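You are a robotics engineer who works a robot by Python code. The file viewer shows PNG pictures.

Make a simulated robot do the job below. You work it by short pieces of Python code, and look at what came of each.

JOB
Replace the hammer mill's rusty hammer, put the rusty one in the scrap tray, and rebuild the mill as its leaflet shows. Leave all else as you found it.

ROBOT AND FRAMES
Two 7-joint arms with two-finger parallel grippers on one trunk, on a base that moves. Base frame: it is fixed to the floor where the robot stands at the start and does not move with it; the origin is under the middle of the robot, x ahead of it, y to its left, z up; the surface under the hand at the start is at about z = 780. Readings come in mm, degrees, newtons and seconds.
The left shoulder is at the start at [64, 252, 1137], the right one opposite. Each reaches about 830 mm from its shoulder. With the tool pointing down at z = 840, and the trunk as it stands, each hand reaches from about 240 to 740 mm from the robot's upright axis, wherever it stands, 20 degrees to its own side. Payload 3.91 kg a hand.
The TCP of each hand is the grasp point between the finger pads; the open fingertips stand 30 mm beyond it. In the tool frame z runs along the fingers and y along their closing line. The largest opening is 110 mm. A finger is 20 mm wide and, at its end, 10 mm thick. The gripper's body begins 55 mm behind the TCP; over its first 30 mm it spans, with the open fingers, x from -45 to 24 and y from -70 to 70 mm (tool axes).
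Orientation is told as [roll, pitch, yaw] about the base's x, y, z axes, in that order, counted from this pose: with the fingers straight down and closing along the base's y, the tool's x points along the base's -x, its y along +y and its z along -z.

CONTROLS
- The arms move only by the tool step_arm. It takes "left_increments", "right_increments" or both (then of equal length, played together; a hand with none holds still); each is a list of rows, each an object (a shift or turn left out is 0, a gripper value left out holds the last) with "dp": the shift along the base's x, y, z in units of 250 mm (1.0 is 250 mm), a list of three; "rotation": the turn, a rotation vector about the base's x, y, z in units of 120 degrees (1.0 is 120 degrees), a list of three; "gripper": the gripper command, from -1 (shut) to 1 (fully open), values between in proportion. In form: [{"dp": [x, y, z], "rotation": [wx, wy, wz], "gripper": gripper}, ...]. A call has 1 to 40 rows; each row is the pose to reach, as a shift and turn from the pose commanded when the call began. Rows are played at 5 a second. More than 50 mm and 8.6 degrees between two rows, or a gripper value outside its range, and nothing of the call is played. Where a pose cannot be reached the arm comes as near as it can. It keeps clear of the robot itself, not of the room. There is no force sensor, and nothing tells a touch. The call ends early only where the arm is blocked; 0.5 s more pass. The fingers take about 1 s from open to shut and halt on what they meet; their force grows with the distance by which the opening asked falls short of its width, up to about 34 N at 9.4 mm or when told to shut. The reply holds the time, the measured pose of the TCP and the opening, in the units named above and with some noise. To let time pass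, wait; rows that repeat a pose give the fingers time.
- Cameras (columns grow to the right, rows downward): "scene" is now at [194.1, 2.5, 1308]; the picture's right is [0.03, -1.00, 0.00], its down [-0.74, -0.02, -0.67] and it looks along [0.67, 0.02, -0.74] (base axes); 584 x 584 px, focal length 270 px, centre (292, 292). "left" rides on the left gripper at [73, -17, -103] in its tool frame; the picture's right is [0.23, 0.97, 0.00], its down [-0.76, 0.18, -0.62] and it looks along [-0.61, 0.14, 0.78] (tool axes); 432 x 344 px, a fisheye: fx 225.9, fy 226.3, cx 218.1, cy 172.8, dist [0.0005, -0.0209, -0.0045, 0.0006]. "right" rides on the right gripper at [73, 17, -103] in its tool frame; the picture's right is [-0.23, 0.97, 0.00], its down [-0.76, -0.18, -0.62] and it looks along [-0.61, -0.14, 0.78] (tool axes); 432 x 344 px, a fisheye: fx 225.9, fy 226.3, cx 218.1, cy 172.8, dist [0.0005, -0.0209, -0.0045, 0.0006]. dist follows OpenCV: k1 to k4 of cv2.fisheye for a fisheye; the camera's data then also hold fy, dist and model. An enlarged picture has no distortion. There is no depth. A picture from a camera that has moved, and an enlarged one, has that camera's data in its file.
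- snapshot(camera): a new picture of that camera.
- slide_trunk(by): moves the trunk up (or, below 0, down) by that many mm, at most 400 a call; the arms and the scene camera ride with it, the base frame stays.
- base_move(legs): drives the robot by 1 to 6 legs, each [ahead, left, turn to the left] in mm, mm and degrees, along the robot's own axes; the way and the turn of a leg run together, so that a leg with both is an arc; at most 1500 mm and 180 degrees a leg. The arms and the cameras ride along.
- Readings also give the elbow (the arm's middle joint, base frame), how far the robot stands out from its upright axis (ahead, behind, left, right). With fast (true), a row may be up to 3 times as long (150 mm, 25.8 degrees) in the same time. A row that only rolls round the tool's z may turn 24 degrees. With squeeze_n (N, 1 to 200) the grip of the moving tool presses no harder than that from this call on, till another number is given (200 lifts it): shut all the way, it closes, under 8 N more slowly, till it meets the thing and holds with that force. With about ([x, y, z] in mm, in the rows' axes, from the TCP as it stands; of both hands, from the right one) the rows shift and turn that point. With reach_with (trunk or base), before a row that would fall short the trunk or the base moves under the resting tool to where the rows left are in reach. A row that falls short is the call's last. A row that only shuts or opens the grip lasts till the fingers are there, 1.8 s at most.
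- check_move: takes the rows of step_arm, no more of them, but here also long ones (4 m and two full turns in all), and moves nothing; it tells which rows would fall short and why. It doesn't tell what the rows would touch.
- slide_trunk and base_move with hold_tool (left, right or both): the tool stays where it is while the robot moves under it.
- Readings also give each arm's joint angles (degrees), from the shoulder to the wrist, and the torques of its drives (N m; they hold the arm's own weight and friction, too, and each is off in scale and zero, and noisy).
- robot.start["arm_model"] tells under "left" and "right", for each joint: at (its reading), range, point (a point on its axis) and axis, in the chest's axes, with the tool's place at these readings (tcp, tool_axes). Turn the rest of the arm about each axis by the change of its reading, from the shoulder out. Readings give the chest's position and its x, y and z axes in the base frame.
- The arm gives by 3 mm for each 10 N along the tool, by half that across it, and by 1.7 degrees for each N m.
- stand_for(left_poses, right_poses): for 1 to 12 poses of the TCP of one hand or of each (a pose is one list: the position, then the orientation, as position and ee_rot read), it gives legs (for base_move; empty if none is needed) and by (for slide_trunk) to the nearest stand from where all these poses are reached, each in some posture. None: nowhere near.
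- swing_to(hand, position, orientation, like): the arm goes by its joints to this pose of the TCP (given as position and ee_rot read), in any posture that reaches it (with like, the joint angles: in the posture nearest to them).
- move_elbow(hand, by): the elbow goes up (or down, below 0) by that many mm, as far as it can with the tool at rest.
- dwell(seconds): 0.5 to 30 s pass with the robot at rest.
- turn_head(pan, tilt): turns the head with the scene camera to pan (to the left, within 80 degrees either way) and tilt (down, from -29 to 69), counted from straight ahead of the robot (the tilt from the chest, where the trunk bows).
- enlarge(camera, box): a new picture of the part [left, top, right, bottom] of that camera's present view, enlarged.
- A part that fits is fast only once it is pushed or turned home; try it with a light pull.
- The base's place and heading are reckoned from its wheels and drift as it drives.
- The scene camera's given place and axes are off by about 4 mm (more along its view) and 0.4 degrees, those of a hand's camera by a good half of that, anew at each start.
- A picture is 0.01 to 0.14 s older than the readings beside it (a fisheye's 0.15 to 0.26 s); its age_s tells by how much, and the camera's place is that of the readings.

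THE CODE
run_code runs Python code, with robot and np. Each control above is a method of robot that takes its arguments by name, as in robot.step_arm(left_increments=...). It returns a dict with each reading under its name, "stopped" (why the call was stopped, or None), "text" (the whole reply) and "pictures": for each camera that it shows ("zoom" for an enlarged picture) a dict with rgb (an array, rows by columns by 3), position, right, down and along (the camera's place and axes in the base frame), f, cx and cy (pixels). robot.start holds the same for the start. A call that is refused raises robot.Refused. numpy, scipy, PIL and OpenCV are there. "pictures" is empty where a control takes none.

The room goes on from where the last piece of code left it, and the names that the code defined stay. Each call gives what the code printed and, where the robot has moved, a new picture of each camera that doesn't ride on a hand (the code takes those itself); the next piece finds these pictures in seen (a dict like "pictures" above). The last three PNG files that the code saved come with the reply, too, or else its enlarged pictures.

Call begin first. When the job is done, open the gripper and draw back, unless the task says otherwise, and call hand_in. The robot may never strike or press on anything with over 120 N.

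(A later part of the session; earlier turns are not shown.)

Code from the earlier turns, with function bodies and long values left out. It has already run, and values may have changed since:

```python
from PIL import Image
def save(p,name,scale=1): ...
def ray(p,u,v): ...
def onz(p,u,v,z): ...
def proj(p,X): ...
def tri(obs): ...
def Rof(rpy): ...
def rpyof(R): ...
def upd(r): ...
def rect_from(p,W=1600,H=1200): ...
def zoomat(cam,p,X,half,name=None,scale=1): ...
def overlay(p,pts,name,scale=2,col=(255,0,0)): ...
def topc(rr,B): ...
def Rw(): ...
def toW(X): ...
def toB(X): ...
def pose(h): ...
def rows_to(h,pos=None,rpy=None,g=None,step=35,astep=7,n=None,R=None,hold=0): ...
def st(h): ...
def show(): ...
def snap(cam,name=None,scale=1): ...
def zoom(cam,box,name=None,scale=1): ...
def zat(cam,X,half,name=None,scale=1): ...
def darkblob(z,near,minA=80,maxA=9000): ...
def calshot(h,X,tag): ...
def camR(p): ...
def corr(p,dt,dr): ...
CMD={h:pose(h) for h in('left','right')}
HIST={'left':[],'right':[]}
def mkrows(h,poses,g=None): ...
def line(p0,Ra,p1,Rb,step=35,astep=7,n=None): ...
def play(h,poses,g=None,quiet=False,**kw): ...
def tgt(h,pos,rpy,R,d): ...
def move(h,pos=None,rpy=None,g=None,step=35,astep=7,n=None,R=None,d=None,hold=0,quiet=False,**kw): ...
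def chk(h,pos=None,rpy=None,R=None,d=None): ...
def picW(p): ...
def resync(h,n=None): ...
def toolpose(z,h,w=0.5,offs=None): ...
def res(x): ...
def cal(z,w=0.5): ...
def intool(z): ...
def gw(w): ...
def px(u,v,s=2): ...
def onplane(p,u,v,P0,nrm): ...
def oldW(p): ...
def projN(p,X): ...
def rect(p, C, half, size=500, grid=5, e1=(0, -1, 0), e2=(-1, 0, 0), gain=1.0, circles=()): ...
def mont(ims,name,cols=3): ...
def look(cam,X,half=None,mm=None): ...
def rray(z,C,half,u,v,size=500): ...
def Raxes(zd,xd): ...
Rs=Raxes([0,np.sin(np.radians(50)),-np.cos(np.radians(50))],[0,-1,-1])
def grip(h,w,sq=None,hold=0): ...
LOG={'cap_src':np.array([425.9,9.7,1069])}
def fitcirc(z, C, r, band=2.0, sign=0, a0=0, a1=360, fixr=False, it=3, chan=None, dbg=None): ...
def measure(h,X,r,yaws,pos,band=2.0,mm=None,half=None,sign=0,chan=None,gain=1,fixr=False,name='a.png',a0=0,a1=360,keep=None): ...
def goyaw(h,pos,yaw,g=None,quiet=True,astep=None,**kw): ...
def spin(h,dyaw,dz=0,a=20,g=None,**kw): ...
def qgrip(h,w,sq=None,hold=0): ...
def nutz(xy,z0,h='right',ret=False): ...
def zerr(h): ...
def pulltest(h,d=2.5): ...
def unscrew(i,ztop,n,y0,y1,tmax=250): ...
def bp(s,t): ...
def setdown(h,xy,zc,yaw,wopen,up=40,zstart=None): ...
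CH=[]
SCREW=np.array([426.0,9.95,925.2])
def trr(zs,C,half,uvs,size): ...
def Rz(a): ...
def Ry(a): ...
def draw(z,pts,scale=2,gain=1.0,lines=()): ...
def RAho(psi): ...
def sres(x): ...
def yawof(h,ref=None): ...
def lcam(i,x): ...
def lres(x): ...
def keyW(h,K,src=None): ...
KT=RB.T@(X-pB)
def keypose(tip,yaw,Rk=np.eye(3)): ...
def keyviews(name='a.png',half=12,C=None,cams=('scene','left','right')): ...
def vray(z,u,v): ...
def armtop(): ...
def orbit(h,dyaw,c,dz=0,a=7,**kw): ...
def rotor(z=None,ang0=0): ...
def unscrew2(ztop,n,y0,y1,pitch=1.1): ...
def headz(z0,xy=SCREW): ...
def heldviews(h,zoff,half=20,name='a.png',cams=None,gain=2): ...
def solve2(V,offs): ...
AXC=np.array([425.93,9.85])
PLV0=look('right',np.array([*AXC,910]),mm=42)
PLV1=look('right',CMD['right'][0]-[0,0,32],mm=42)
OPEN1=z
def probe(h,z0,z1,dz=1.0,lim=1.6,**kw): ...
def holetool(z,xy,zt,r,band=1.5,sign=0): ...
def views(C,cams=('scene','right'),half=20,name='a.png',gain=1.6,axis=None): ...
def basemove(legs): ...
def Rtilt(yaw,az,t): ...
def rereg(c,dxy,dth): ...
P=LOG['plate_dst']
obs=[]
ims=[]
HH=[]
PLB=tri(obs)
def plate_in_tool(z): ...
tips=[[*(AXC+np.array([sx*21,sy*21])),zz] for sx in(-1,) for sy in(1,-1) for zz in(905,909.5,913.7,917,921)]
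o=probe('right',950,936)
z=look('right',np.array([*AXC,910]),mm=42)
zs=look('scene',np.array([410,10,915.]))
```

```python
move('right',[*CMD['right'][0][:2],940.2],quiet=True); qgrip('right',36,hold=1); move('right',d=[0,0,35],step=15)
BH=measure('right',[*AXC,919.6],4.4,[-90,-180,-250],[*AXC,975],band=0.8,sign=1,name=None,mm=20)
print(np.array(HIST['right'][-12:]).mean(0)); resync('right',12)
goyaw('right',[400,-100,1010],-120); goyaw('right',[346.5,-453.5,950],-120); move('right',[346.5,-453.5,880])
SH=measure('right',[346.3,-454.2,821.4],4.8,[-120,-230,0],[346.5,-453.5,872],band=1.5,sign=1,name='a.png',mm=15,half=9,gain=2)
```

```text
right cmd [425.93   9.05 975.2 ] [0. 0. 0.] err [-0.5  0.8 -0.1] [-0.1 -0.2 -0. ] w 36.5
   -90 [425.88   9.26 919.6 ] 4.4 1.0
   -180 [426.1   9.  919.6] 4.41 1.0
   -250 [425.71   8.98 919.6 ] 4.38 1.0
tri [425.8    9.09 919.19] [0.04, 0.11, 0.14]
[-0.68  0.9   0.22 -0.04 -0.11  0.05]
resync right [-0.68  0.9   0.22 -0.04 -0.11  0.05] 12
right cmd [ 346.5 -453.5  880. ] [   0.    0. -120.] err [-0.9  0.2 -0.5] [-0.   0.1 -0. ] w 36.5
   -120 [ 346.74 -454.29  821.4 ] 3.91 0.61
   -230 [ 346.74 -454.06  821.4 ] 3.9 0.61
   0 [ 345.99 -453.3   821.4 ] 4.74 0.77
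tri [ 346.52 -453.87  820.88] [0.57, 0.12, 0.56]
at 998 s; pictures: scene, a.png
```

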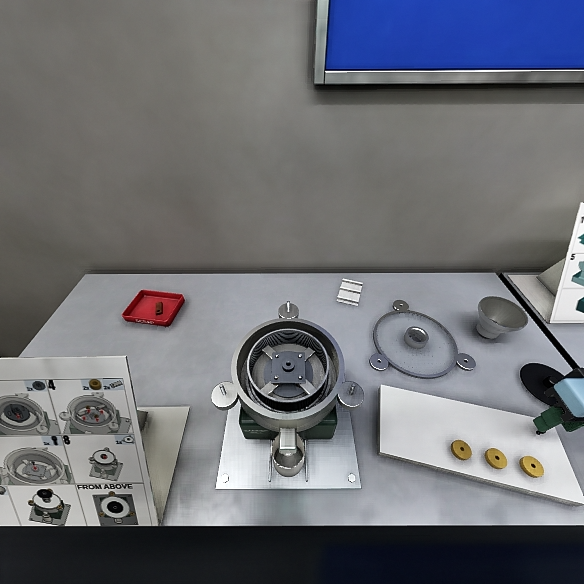

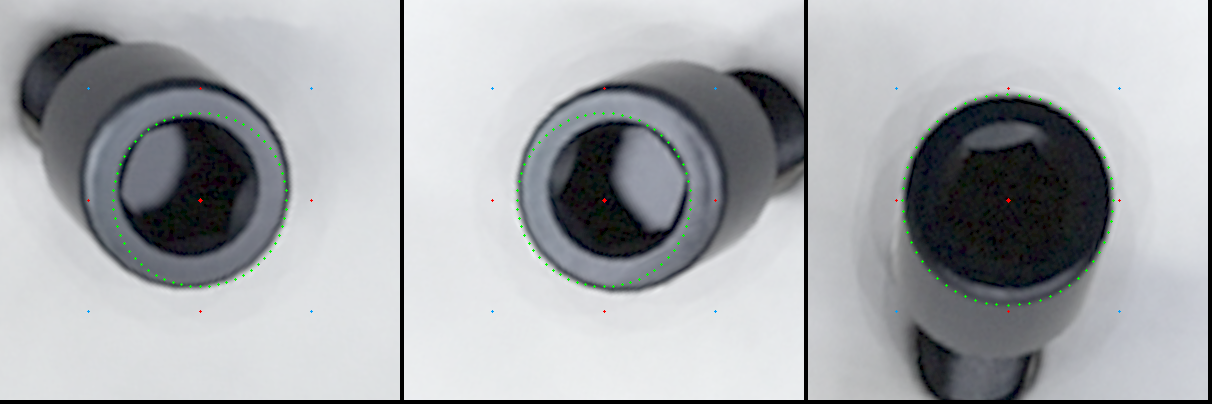

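```python
goyaw('right',[347,-454,865],0,g=gw(22)); move('right',[347,-454,844.6],step=7); grip('right',0,20,hold=1)
for dz in(3,4,5): print(pulltest('right',dz))
move('right',d=[0,0,40]); move('right',[380,-300,1010]); goyaw('right',[425.7,9.6,1010],40); move('right',[425.7,9.6,985]); move('right',[425.7,9.6,919.5+50.3+3],step=6); upd(robot.dwell(seconds=0.5))
V=views([425.7,9.6,921],half=12,gain=2.2)
```

```text
right cmd [ 347.  -454.   844.6] [0. 0. 0.] err [-1.1 -0.2 -0.2] [-0.1 -0.1  0.3] w 22.3
right width 8.7 err [-1.07 -0.2  -0.3  -0.1  -0.1   0.27]
(np.float64(-0.7597556815672988), np.float64(2.7000000000000455))
(np.float64(-0.7597556815672988), np.float64(3.2999999999999545))
(np.float64(0.5402443184326557), np.float64(7.300000000000068))
right cmd [ 347.  -454.   896.6] [0. 0. 0.] err [ 0.1  0.2 -0. ] [-0.1 -0.1  0.3] w 8.7
right cmd [ 380. -300. 1010.] [0. 0. 0.] err [-0.2  0.3 -1.2] [-0.1 -0.1  0.3] w 8.7
right cmd [425.7   9.6 985. ] [ 0.  0. 40.] err [ 0.2 -0.7 -1.6] [ 0.  -0.   0.1] w 8.7
right cmd [425.7   9.6 972.8] [ 0.  0. 40.] err [-1.1 -0.8 -0.8] [ 0.1 -0.1  0.1] w 8.7
at 1010 s; pictures: scene, a.png
```

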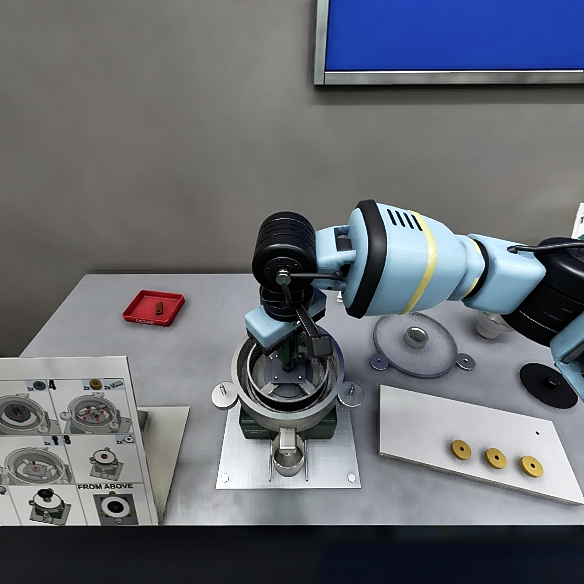

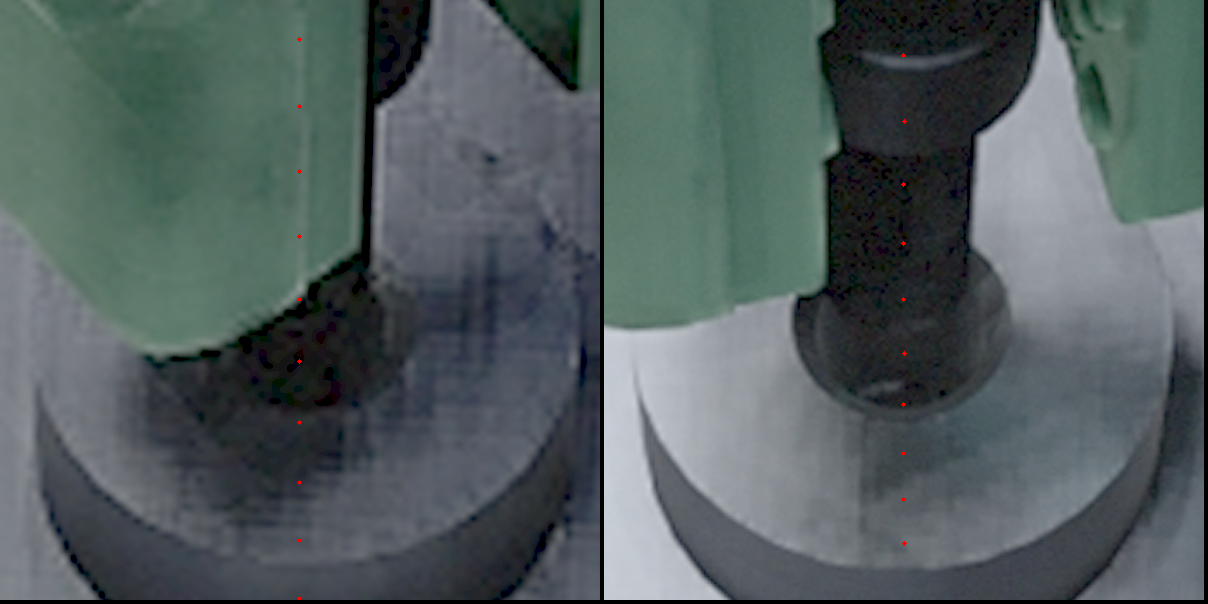

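```python
move('right',d=[0.1,-0.35,-2]); o=probe('right',969,950,dz=1.25); print(o[:,:2].T); V=views([425.7,9.6,925],half=15,gain=2.2)
```

```text
right cmd [425.8    9.25 970.8 ] [ 0.  0. 40.] err [ 0.5  0.2 -0.7] [ 0.  -0.   0.1] w 8.7
[[969.   967.75 966.5  965.25 964.   962.75 961.5  960.25 959.   957.75
  956.5  955.25 954.   952.75]
 [ -1.34   0.26  -1.09  -0.54  -0.29  -0.05  -0.07  -0.37  -0.37   0.2
    0.02  -0.17   1.87   3.15]]
at 1017 s; pictures: scene, a.png
```

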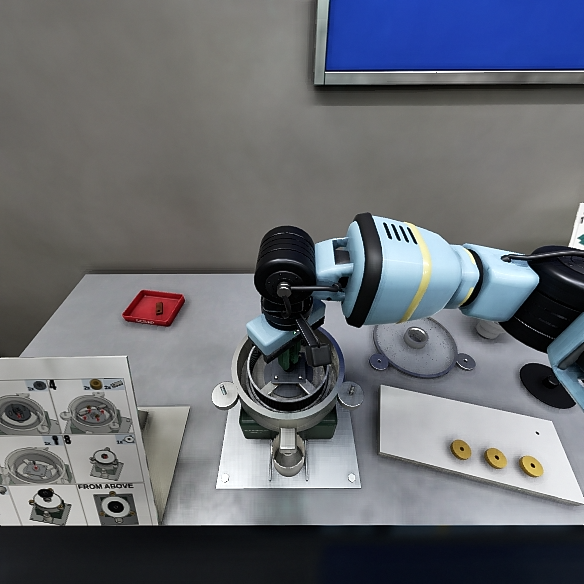

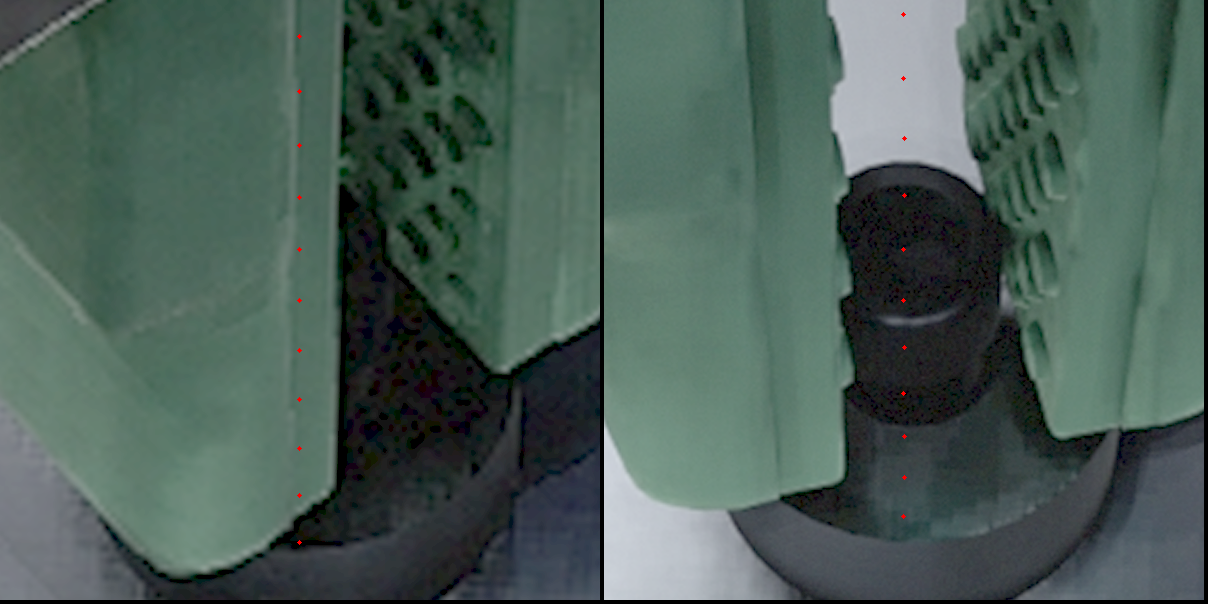

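```python
move('right',[425.85,9.6,954.5],quiet=True); r=spin('right',-292,-0.9,a=15); print(r['err'],r['right_joint torques'][-1],r['right_joint angles'],r['right_width'])
move('right',d=[0,0,1],quiet=True); print(pulltest('right',2.5)); move('right',d=[0,0,-2.5],quiet=True); qgrip('right',22); print(headz(930.3)); save(look('right',SCREW+[0,0,3]),'a.png',2)
```

```text
[-0.59  0.72 -0.    0.28 -0.22 -0.13] 0.13 [101.4, 12.4, -79.7, 101.5, -100.8, 99.4, 159.2] 8.6
(np.float64(-3.3812122980640424), np.float64(0.0))
(np.float64(932.29), array([0.17, 0.01]), 0.36)
at 1023 s; pictures: scene, a.png
```

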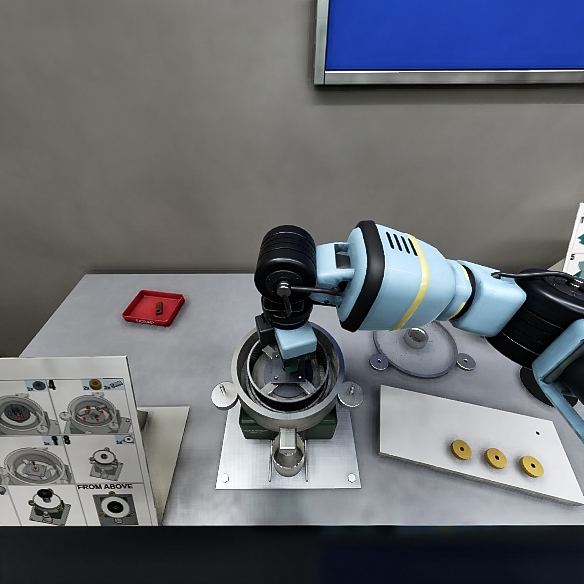

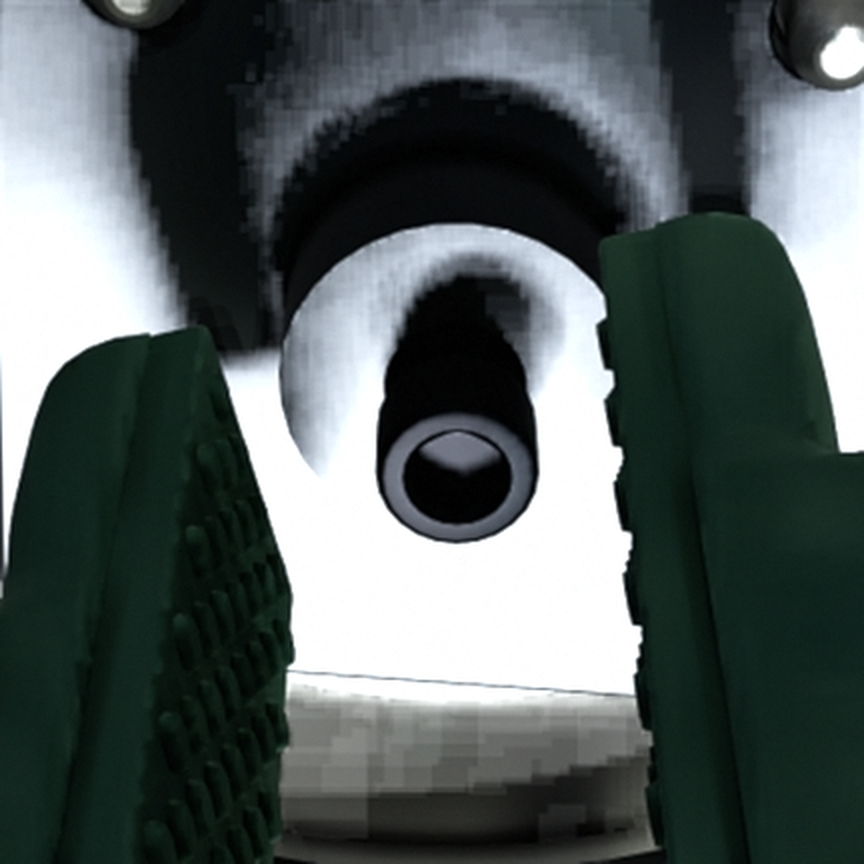

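```python
def bestcirc(z,C,r,sign,span=1.5,fixr=True,chan=None,band=0.8):
    best=None
    for dx in(-span,0,span):
        for dy in(-span,0,span):
            try: o=fitcirc(z,np.array(C,float)+[dx,dy,0],r,band,sign,fixr=fixr,chan=chan)
            except Exception: continue
            if best is None or o[2]>best[2]: best=o
    return best
def headrel(z0):
    z=look('right',np.array([*AXC,z0-3]))
    B,rb,qb=bestcirc(z,[*AXC,919.4],10.92,0,span=0.8); C,rr,q=bestcirc(z,[*B[:2],z0],3.22,+1,span=1.0)
    o,d=ray(z,*proj(z,C)); t=((B[:2]-o[:2])@d[:2])/(d[:2]@d[:2]); P=o+d*t
    return round(P[2]-919.4,2),round(q,2),round(qb,2),np.round(B[:2],2)
print(headrel(930.3))
for z,z2 in CH[2:3]:
    B,rb,qb=bestcirc(z2,[*AXC,919.4],10.92,0,span=0.8); C,rr,q=bestcirc(z2,[*B[:2],925.2],3.22,+1,span=1.0)
    o,d=ray(z2,*proj(z2,C)); t=((B[:2]-o[:2])@d[:2])/(d[:2]@d[:2]); print('as found',(o+d*t)[2]-919.4,q,qb)
zt=930.3
for k in range(5):
    spin('right',42-yawof('right'),dz=zt+25.4-CMD['right'][0][2]); qgrip('right',0,15)
    r=spin('right',-294,-0.95); zt-=0.9; qgrip('right',22); m=headrel(zt); print(m,r['err'],r['right_joint torques'][-1])
    if m[1]>0.6: zt=0.5*(zt+919.4+m[0])
    if zt<925.9: break
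```

```text
(np.float64(10.67), 1.0, 0.55, array([424.87,  10.55]))
as found 5.659372238746869 1.0 0.425
(np.float64(9.96), 1.0, 0.58, array([425.29,   9.67])) [-0.43  1.19  0.25  0.03 -0.1  -0.03] 0.03
(np.float64(9.12), 1.0, 0.57, array([425.58,  10.52])) [-0.69 -0.26  1.37  0.09 -0.29 -0.03] 0.15
(np.float64(8.28), 1.0, 0.55, array([425.88,  10.87])) [-0.4   0.78  1.05  0.16  0.16 -0.13] 0.01
(np.float64(7.43), 1.0, 0.51, array([424.98,   9.79])) [-0.56  0.94  0.51  0.22 -0.03 -0.23] 0.12
(np.float64(6.69), 1.0, 0.53, array([425.48,   9.44])) [-0.09  0.46 -0.03  0.09 -0.29  0.07] 0.12
at 1067 s; pictures: scene, 1939_zoom.png, 1945_zoom.png, 1951_zoom.png
```

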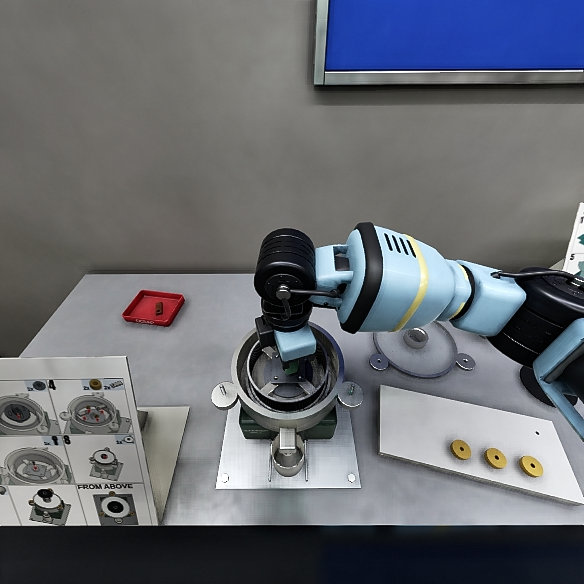

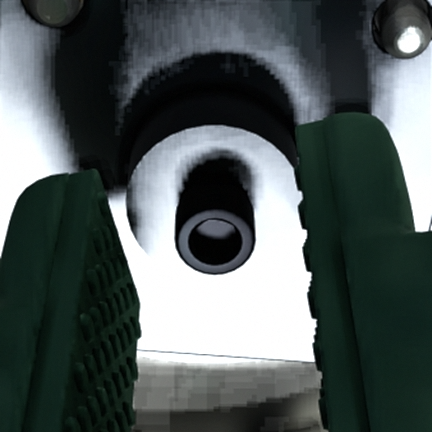

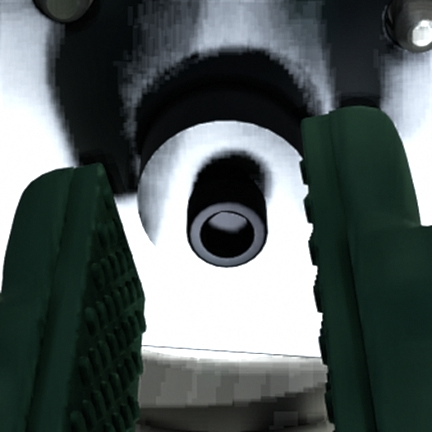

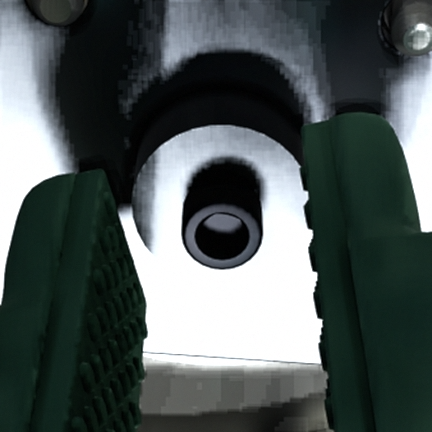

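```python
spin('right',42-yawof('right'),dz=926.1+25.6-CMD['right'][0][2]); qgrip('right',0,15)
for k in range(6):
    r=spin('right',-49,-0.13,a=17); print(r['err'],r['right_joint torques'][-1],r['right_width'])
qgrip('right',22); print(headrel(925.3)); z=look('right',SCREW); C,rr,q=bestcirc(z,SCREW,3.22,+1,span=1.0); ims=[rect(z,C,6,size=500,gain=2.5,grid=0)]
move('right',d=[0,0,50]); move('right',[426,-150,1030],[0,0,-270]); move('right',[426,-180,1010],R=Rs); move('right',[426,-125,995],R=Rs,g=1,hold=3)
z=look('scene',SCREW); ims.append(rect(z,SCREW,6,size=500,gain=2.5,grid=0))
z=look('right',SCREW); ims.append(rect(z,SCREW-[0,0,4],12,size=500,gain=2,grid=0,e1=(1,0,0),e2=(0,0,-1))); mont(ims,'a.png')
```

```text
[-0.79  0.02  0.93 -0.08  0.21  0.47] 0.16 8.8
[-0.36 -1.94  0.66 -0.11  0.17 -0.33] 0.16 8.3
[-1.43 -1.56  0.79 -0.06  0.53 -0.13] 0.1 8.3
[-1.45 -0.2   0.72  0.31  0.04 -0.23] 0.19 9.1
[ 0.26  1.    0.35  0.09 -0.04 -0.23] 0.24 9.1
[ 0.5  -1.98  0.48  0.09 -0.29  0.17] 0.18 8.3
(np.float64(6.58), 1.0, 0.5, array([425.7 ,   8.41]))
right cmd [ 425.85    9.6  1000.92] [  0.   0. 108.] err [ 1.2 -0.7  1.2] [ 0.1 -0.3  0.2] w 22.3
right cmd [ 426. -150. 1030.] [ 0.  0. 90.] err [ 0.1 -1.1  0.8] [0.2 0.2 0.4] w 22.3
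right cmd [ 426. -180. 1010.] [  0. -50.  90.] err [ 0.4 -1.5  0.6] [ 0.1 -0.4 -0.1] w 22.3
right cmd [ 426. -125.  995.] [  0. -50.  90.] err [ 1.4 -1.4  0.5] [-0.1 -0.2  0.1] w 110.0
at 1084 s; pictures: scene, a.png
```

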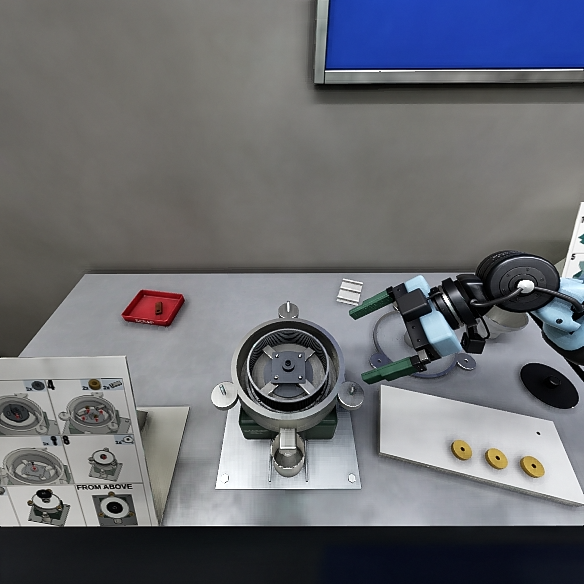

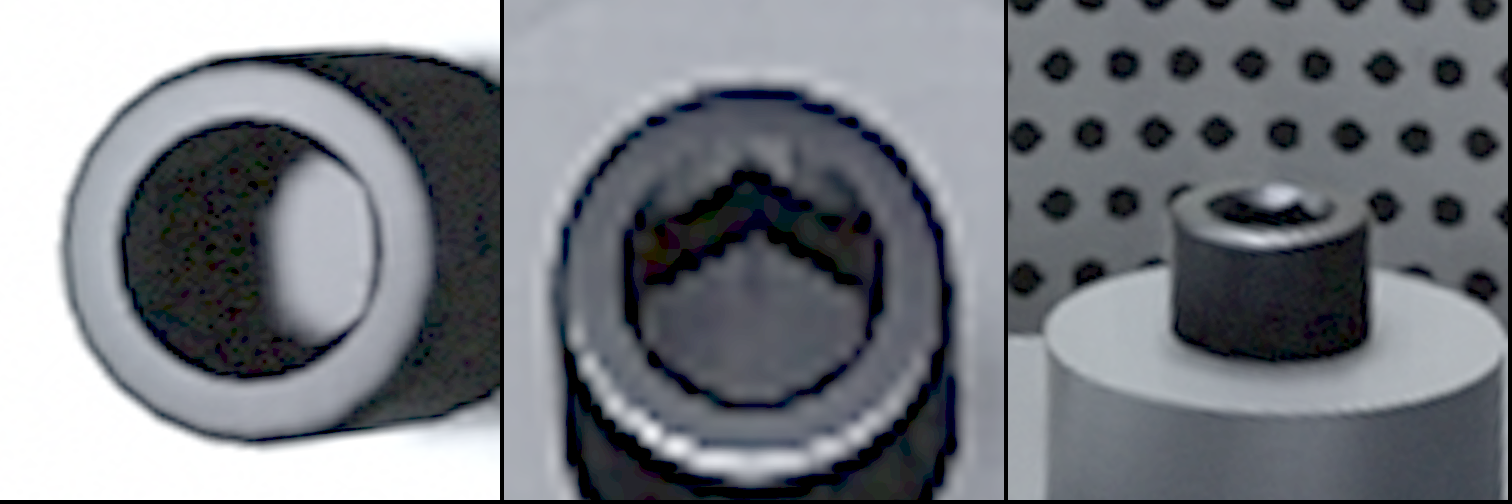

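```python
goyaw('left',[420,130,1130],0); move('left',[453.5,9.7,1080],[0,0,0]); move('left',[453.5,9.7,1005]); move('left',[453.5,9.7,986.5],step=6); upd(robot.dwell(seconds=0.5)); V=keyviews()
z=look('right',SCREW+[25,0,20],mm=45); Image.fromarray(rect(z,SCREW+[25,0,20],45,size=900,grid=5,e1=(1,0,0),e2=(0,0,-1),gain=1.5)).save('b.png')
```

```text
left cmd [ 453.5    9.7 1080. ] [ 0.  0. -0.] err [ 1.   1.  -1.3] [-0.2 -0.1 -0.1] w 3.9
left cmd [ 453.5    9.7 1005. ] [ 0.  0. -0.] err [ 0.8  0.8 -1.4] [-0.1 -0.1 -0.1] w 3.9
left cmd [453.5   9.7 986.5] [ 0.  0. -0.] err [0.4 0.5 0.2] [-0.1 -0.1 -0.1] w 3.9
at 1090 s; pictures: scene, a.png, b.png
```

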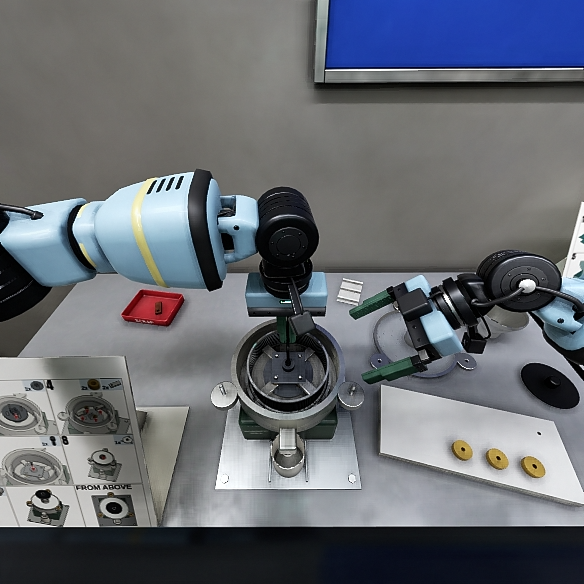

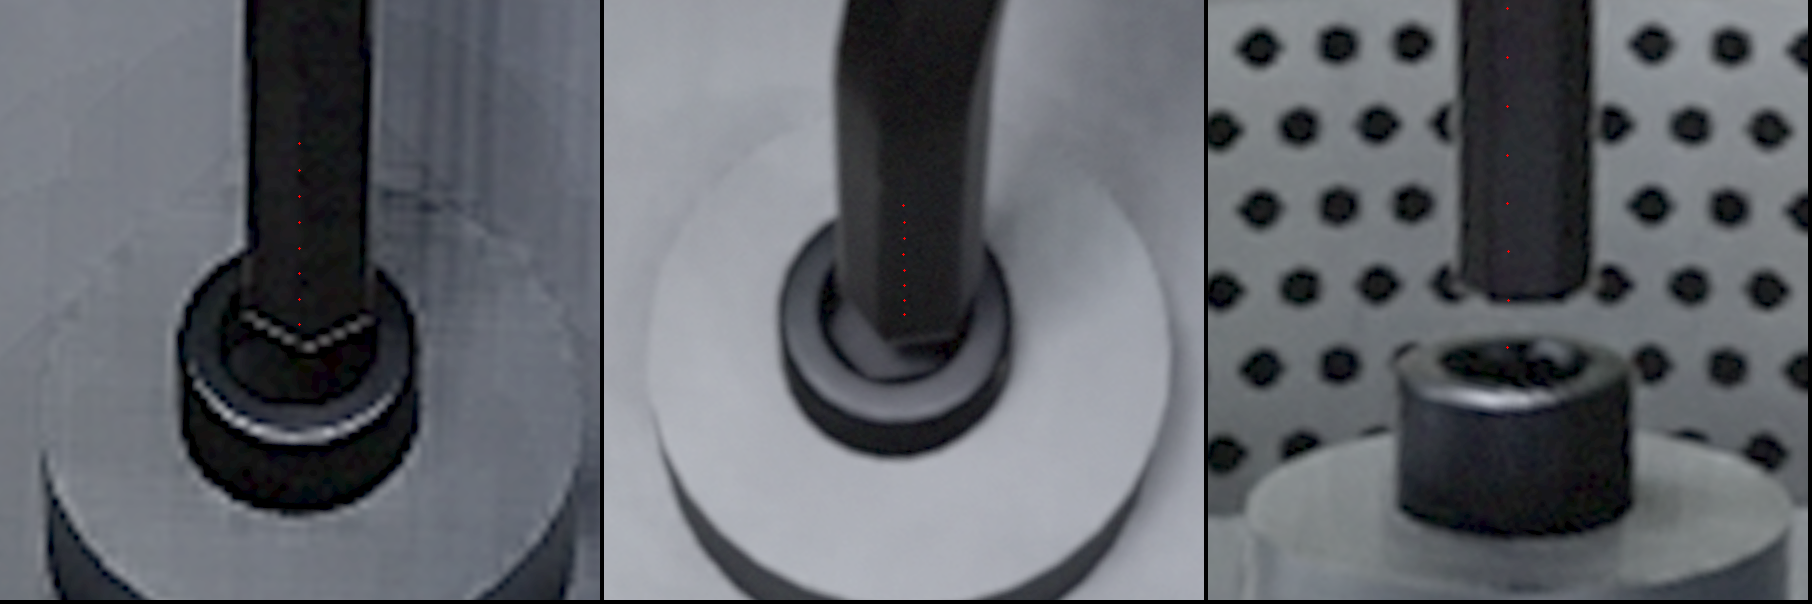

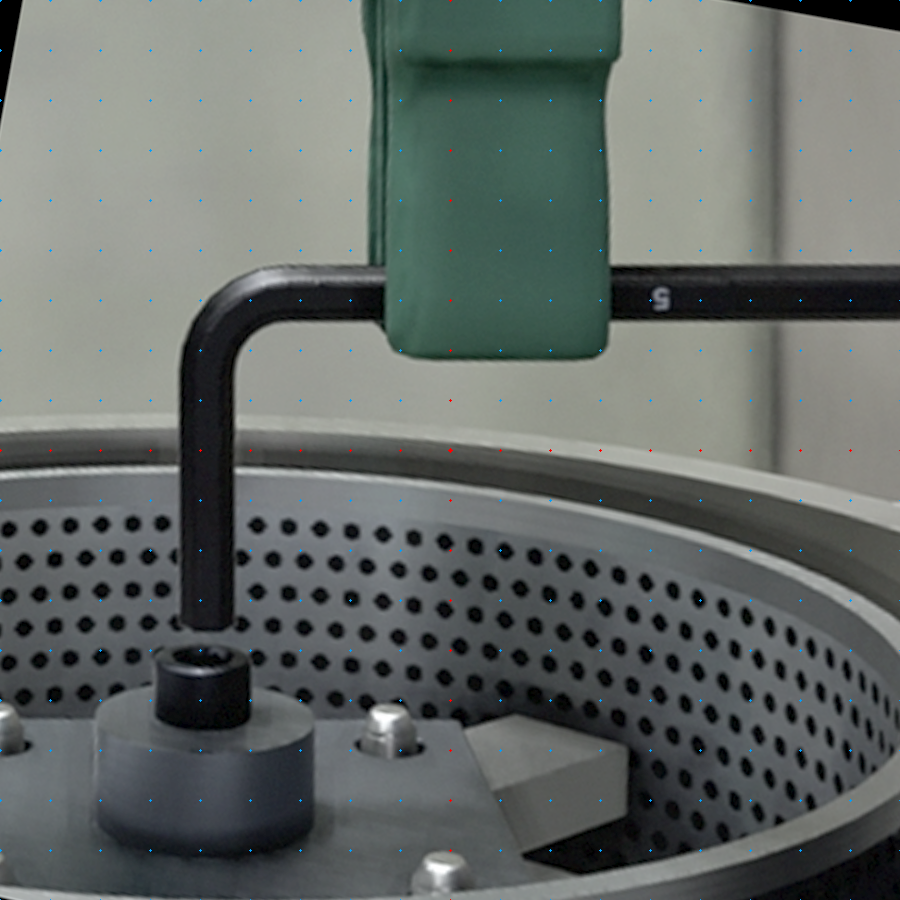

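```python
move('left',d=[-0.45,0.5,-2]); upd(robot.dwell(seconds=0.5)); V=keyviews()
```

```text
left cmd [453.05  10.2  984.5 ] [ 0.  0. -0.] err [ 0.8  1.5 -0. ] [-0.1 -0.1 -0.1] w 3.9
at 1091 s; pictures: scene, a.png
```

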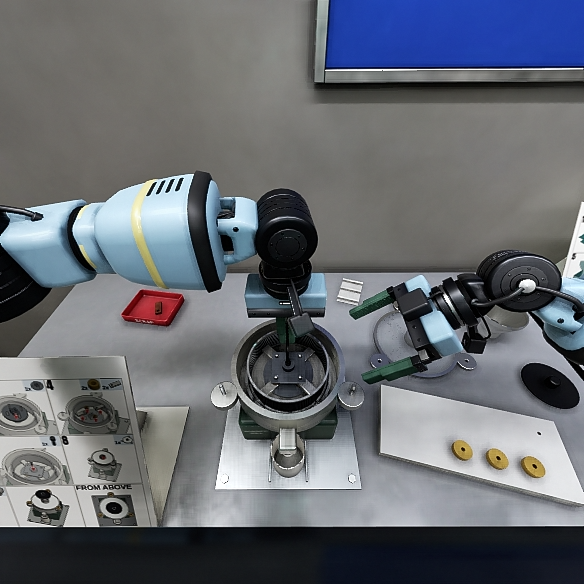

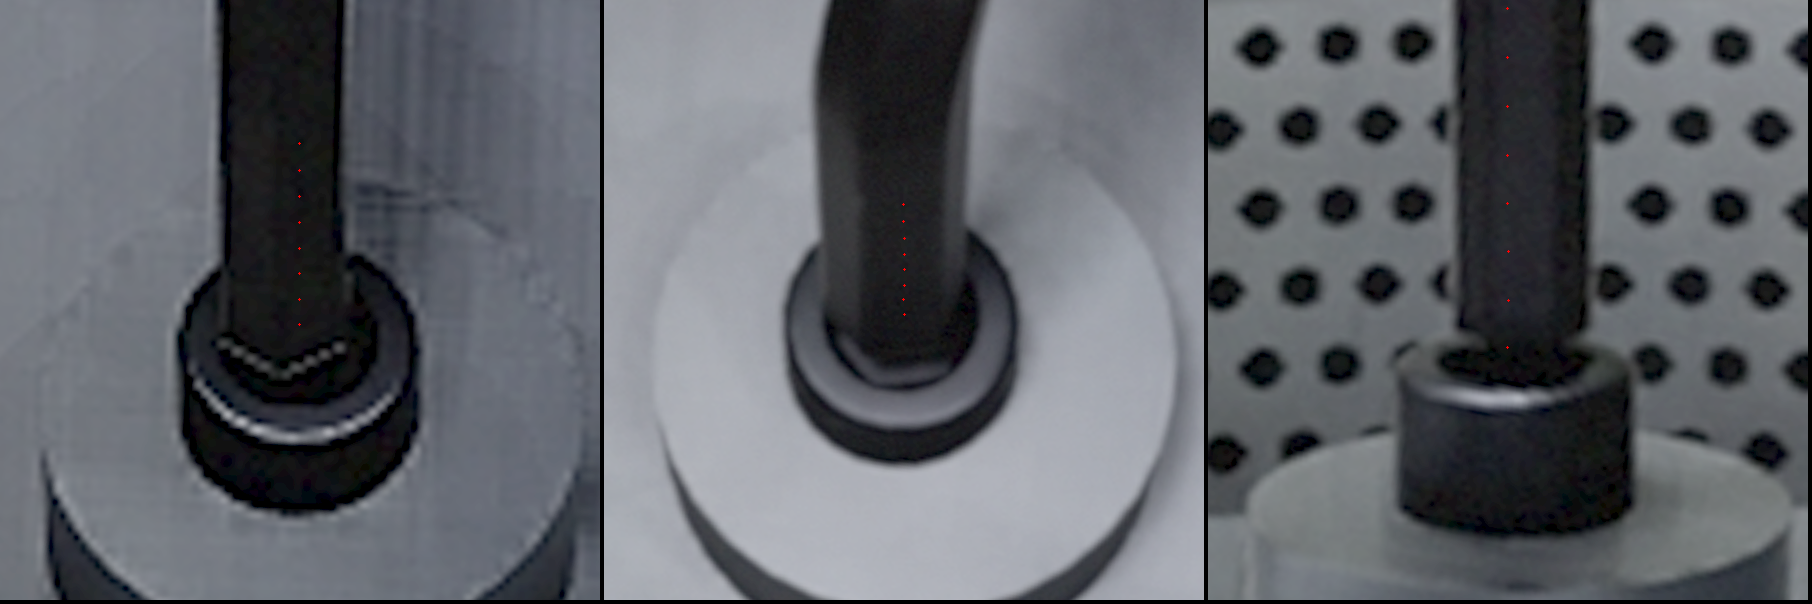

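```python
move('left',d=[-0.25,-0.5,-1.0]); print(armtop())
for k in range(4):
    move('left',d=[0,0,-1.0]); print(armtop())
V=keyviews()
```

```text
left cmd [452.8   9.7 983.5] [ 0.  0. -0.] err [-0.2 -0.3 -0.3] [-0.1 -0.1 -0.1] w 3.9
[961.78 961.74 961.73]
left cmd [452.8   9.7 982.5] [ 0.  0. -0.] err [ 1.1 -0.5 -0. ] [-0.1 -0.1 -0.1] w 3.9
[960.57 960.55 960.57]
left cmd [452.8   9.7 981.5] [ 0.  0. -0.] err [ 1.5 -0.3  0.5] [-0.1 -0.1 -0.1] w 3.9
[959.81 959.79 959.8 ]
left cmd [452.8   9.7 980.5] [ 0.  0. -0.] err [ 0.6 -0.3 -1.1] [ 0.   0.  -0.1] w 3.9
[957.97 957.88 957.89]
left cmd [452.8   9.7 979.5] [ 0.  0. -0.] err [0.4 0.6 0.7] [-0.1  0.  -0. ] w 3.9
[957.94 957.9  957.94]
at 1094 s; pictures: scene, a.png
```

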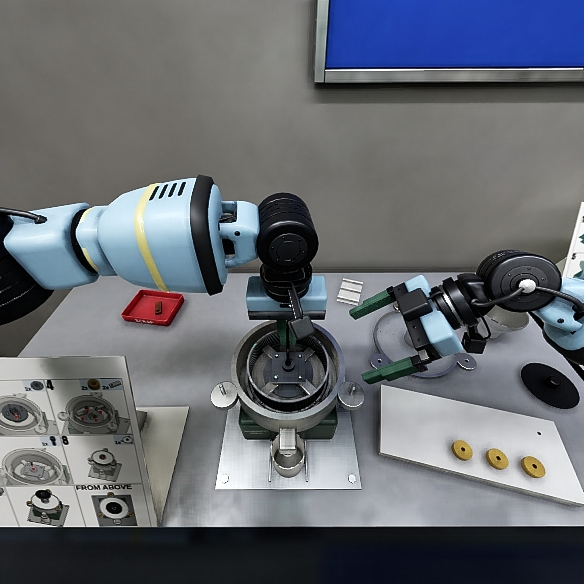

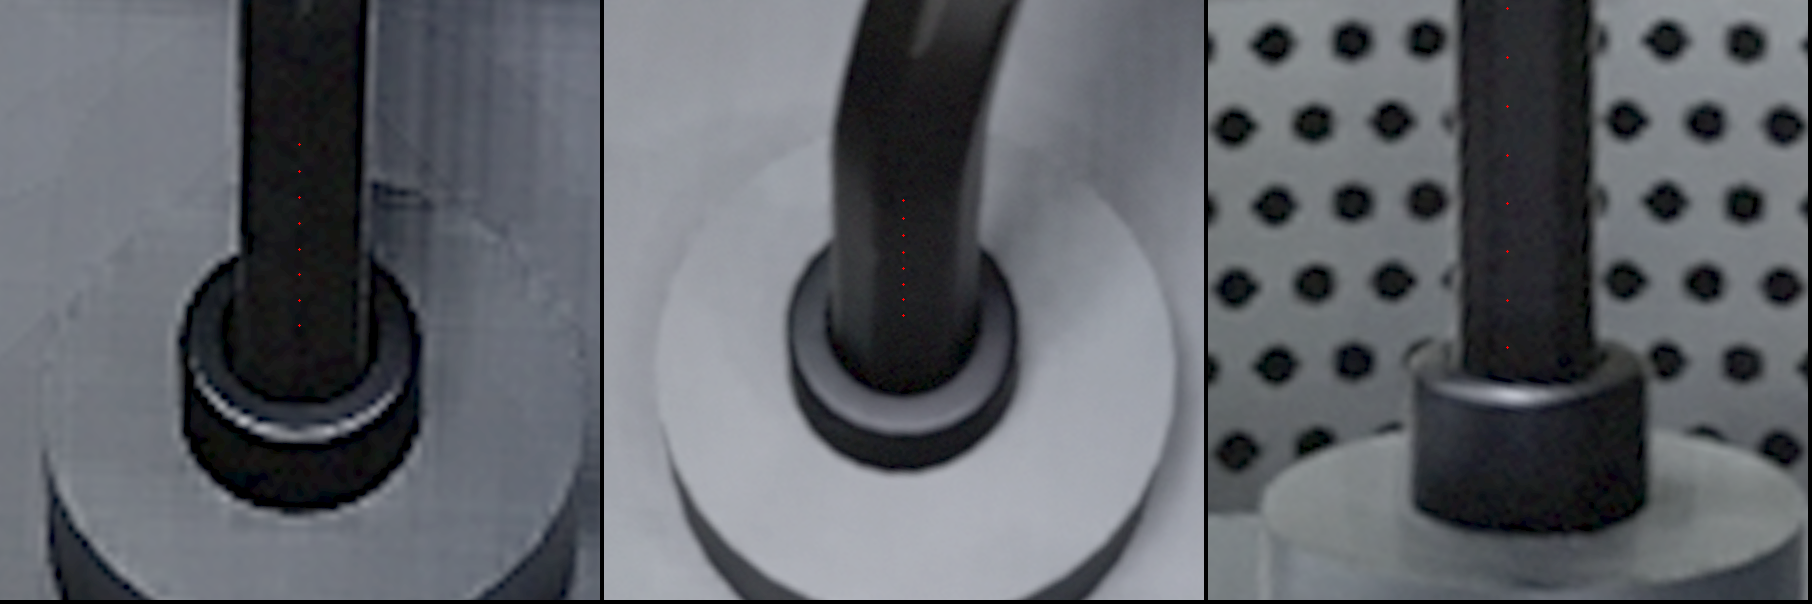

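```python
move('left',d=[0,0,-1.0]); print(armtop()); AX=CMD['left'][0]+CMD['left'][1]@KT
r=orbit('left',1,AX,-0.3); print(armtop()); T0j=r['left_joint torques'][-1]
for k in range(14):
    r=orbit('left',-1.5,AX); print(round(yawof('left'),1),r['err'],r['left_joint torques'][4:],r['left_width'])
    if r['bad'] or r['err'][5]>0.75 or r['left_width']>4.8: break
V=keyviews(half=35); print(rotor())
```

```text
left cmd [452.8   9.7 978.5] [ 0.  0. -0.] err [0.4 0.6 1.7] [-0.1  0.  -0. ] w 3.9
[957.09 957.03 957.07]
[955.18 956.9  956.91]
-0.5 [ 0.34  0.5   2.   -0.   -0.1   0.07] [-0.09, 0.46, 0.16] 3.9
-2.0 [ 0.78 -0.1   0.1  -0.1   0.    0.27] [-0.07, 0.28, 0.17] 3.9
-3.5 [0.52 1.81 1.2  0.01 0.2  0.17] [-0.08, 0.33, 0.13] 3.9
-5.0 [1.09 0.3  0.3  0.13 0.39 0.17] [-0.07, 0.32, 0.17] 3.9
-6.5 [ 0.92  0.44  0.4  -0.08  0.21  0.17] [0.08, 0.44, 0.08] 3.9
-8.0 [0.2  0.39 1.4  0.04 0.3  0.17] [-0.12, 0.37, 0.05] 3.9
-9.5 [ 0.68  0.62  0.3   0.1  -0.02  0.27] [-0.09, 0.44, 0.11] 3.9
-11.0 [0.86 0.84 0.2  0.02 0.1  0.37] [0.07, 0.4, 0.02] 3.9
-12.5 [-0.03  0.5   0.1   0.06  0.29  0.47] [0.01, 0.46, 0.02] 3.9
-14.0 [ 0.22  1.25  1.   -0.34  0.29 -0.03] [0.03, 0.58, 0.06] 3.9
-15.5 [-0.56  1.03  0.7  -0.   -0.    0.07] [0.06, 0.53, 0.12] 3.9
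-17.0 [-1.01  0.16  2.3   0.1  -0.03  0.27] [-0.12, 0.34, 0.08] 3.9
-18.5 [ 0.37 -0.43 -0.2   0.13  0.06  0.37] [-0.11, 0.35, -0.01] 3.9
-20.0 [ 0.44 -0.2  -0.2  -0.15  0.16  0.37] [0.24, 0.6, -0.05] 3.9
(array([-0.45, -0.46, -0.48, -0.52]), array([425.22,   9.48, 909.4 ]), [0.74, 0.8, 0.79, 0.71])
at 1101 s; pictures: scene, a.png
```

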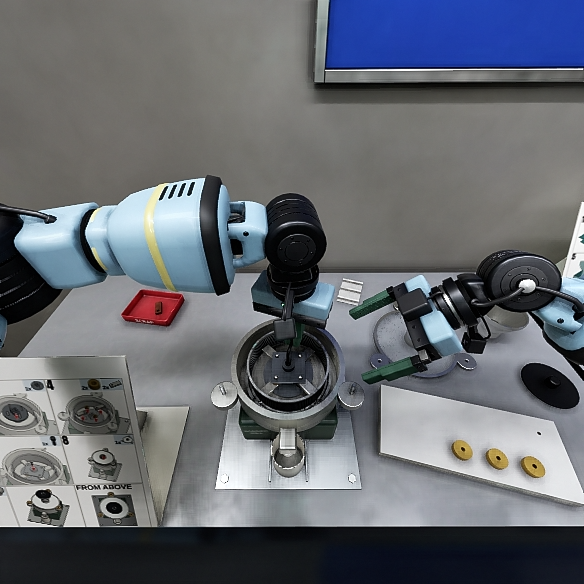

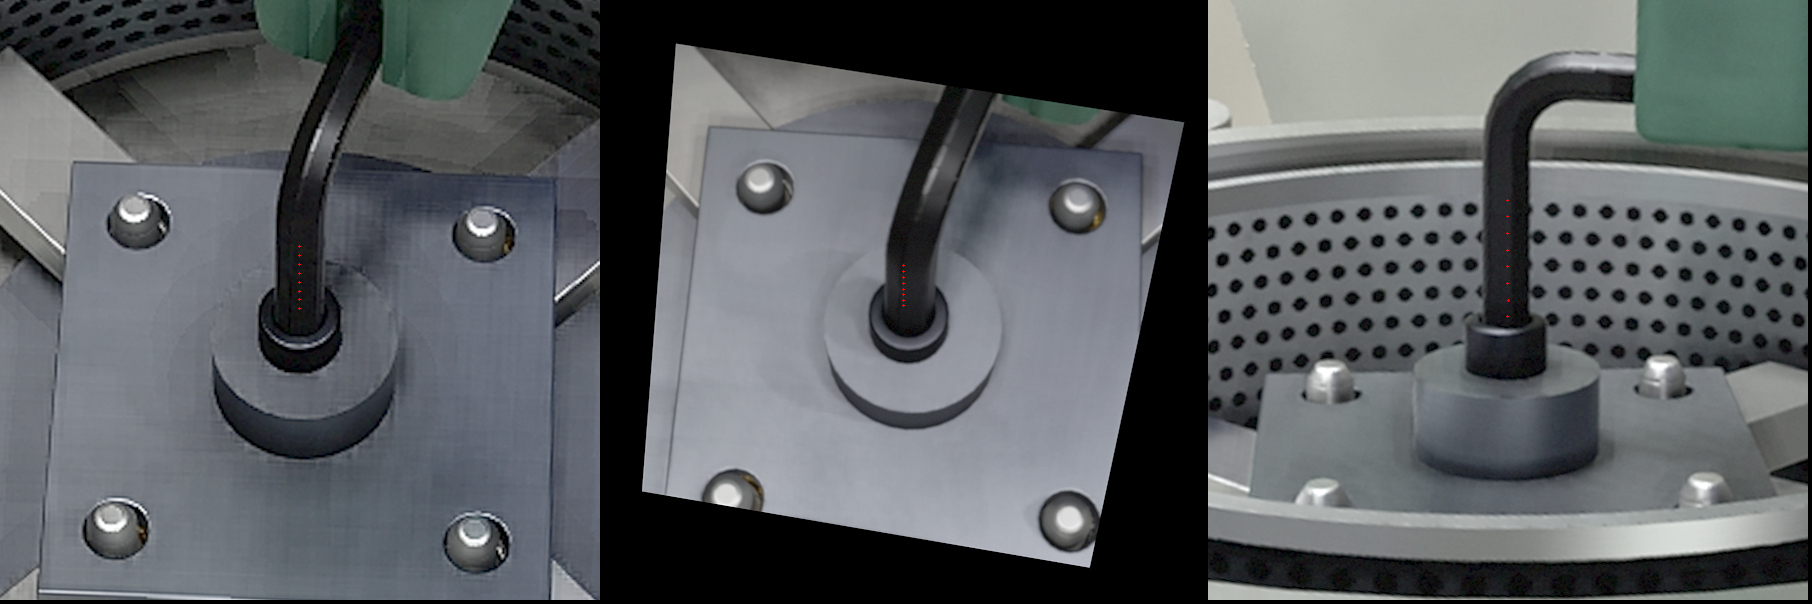

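```python
for k in range(24):
    r=orbit('left',-2,AX,-0.005); print(round(yawof('left'),1),r['err'],r['left_joint torques'][4:],r['left_width'])
    if r['bad'] or r['err'][5]>0.9 or r['left_width']>4.8 or r['left_joint torques'][-1]<-0.35: break
V=keyviews(half=35); print(rotor())
```

```text
-22.0 [1.85 1.29 1.31 0.07 0.19 0.47] [0.0, 0.66, 0.13] 3.9
-24.0 [0.72 0.66 0.41 0.13 0.05 0.27] [0.12, 0.61, 0.0] 3.9
-26.0 [1.71 0.71 1.72 0.04 0.09 0.37] [-0.11, 0.33, -0.11] 3.9
-28.0 [-0.81 -0.32  0.02 -0.05 -0.09  0.17] [-0.11, 0.54, -0.03] 3.9
-30.0 [1.43 0.92 1.93 0.19 0.12 0.47] [-0.14, 0.74, 0.03] 3.9
-32.0 [1.53 1.34 1.93 0.02 0.22 0.87] [0.28, 0.66, 0.02] 3.9
-34.0 [ 0.03  1.62  1.94 -0.19  0.25  0.27] [-0.07, 0.64, 0.0] 3.9
-36.0 [ 0.5   1.05 -0.06 -0.02  0.14  0.37] [0.16, 0.64, 0.0] 3.9
-38.0 [-0.06  1.16  0.55  0.2   0.1   0.37] [0.27, 0.32, -0.03] 3.9
-40.0 [-0.6   0.93  1.85  0.08 -0.06  0.57] [0.2, 0.68, 0.01] 3.9
-42.0 [ 0.66  0.73  1.46  0.07 -0.07  0.17] [0.01, 0.52, -0.07] 3.9
-44.0 [-0.36  1.76  1.26 -0.28 -0.01  0.47] [0.13, 0.41, -0.06] 3.9
-46.0 [ 0.76  0.83  1.27  0.07 -0.07  0.37] [0.24, 0.78, -0.01] 3.9
-48.0 [ 0.83  0.88  2.17  0.14 -0.01  0.57] [0.28, 1.02, 0.02] 3.9
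-50.0 [ 0.51  0.26  0.68  0.21 -0.09  0.57] [0.21, 0.49, -0.04] 3.9
-52.0 [-0.1   1.18  1.28  0.2  -0.1   0.47] [0.18, 0.74, 0.0] 3.9
-54.0 [ 0.99  0.84  0.99  0.14 -0.02  0.77] [0.21, 0.92, -0.08] 3.9
-56.0 [ 0.26 -0.34 -0.21  0.22  0.03  0.47] [-0.03, 0.77, 0.02] 3.9
-58.0 [0.01 1.87 0.3  0.08 0.05 0.57] [0.16, 0.34, -0.06] 3.9
-60.0 [ 1.68  0.46  0.8  -0.04 -0.14  0.77] [0.07, 0.84, -0.06] 3.9
-62.0 [ 1.53  1.78  0.71  0.18 -0.13  0.57] [-0.09, 0.85, -0.02] 3.9
-64.0 [ 1.09  0.77  1.01  0.13 -0.05  0.57] [0.16, 0.36, -0.07] 3.9
-66.0 [-0.14  0.61  0.42  0.17 -0.14  0.67] [0.14, 0.76, -0.15] 3.9
-68.0 [ 1.32 -0.06  1.22 -0.02  0.32  0.77] [-0.05, 0.95, -0.13] 3.9
(array([-1.36, -1.36, -1.57, -1.4 ]), array([425.12,   9.45, 909.4 ]), [0.72, 0.89, 0.73, 0.59])
at 1113 s; pictures: scene, a.png
```

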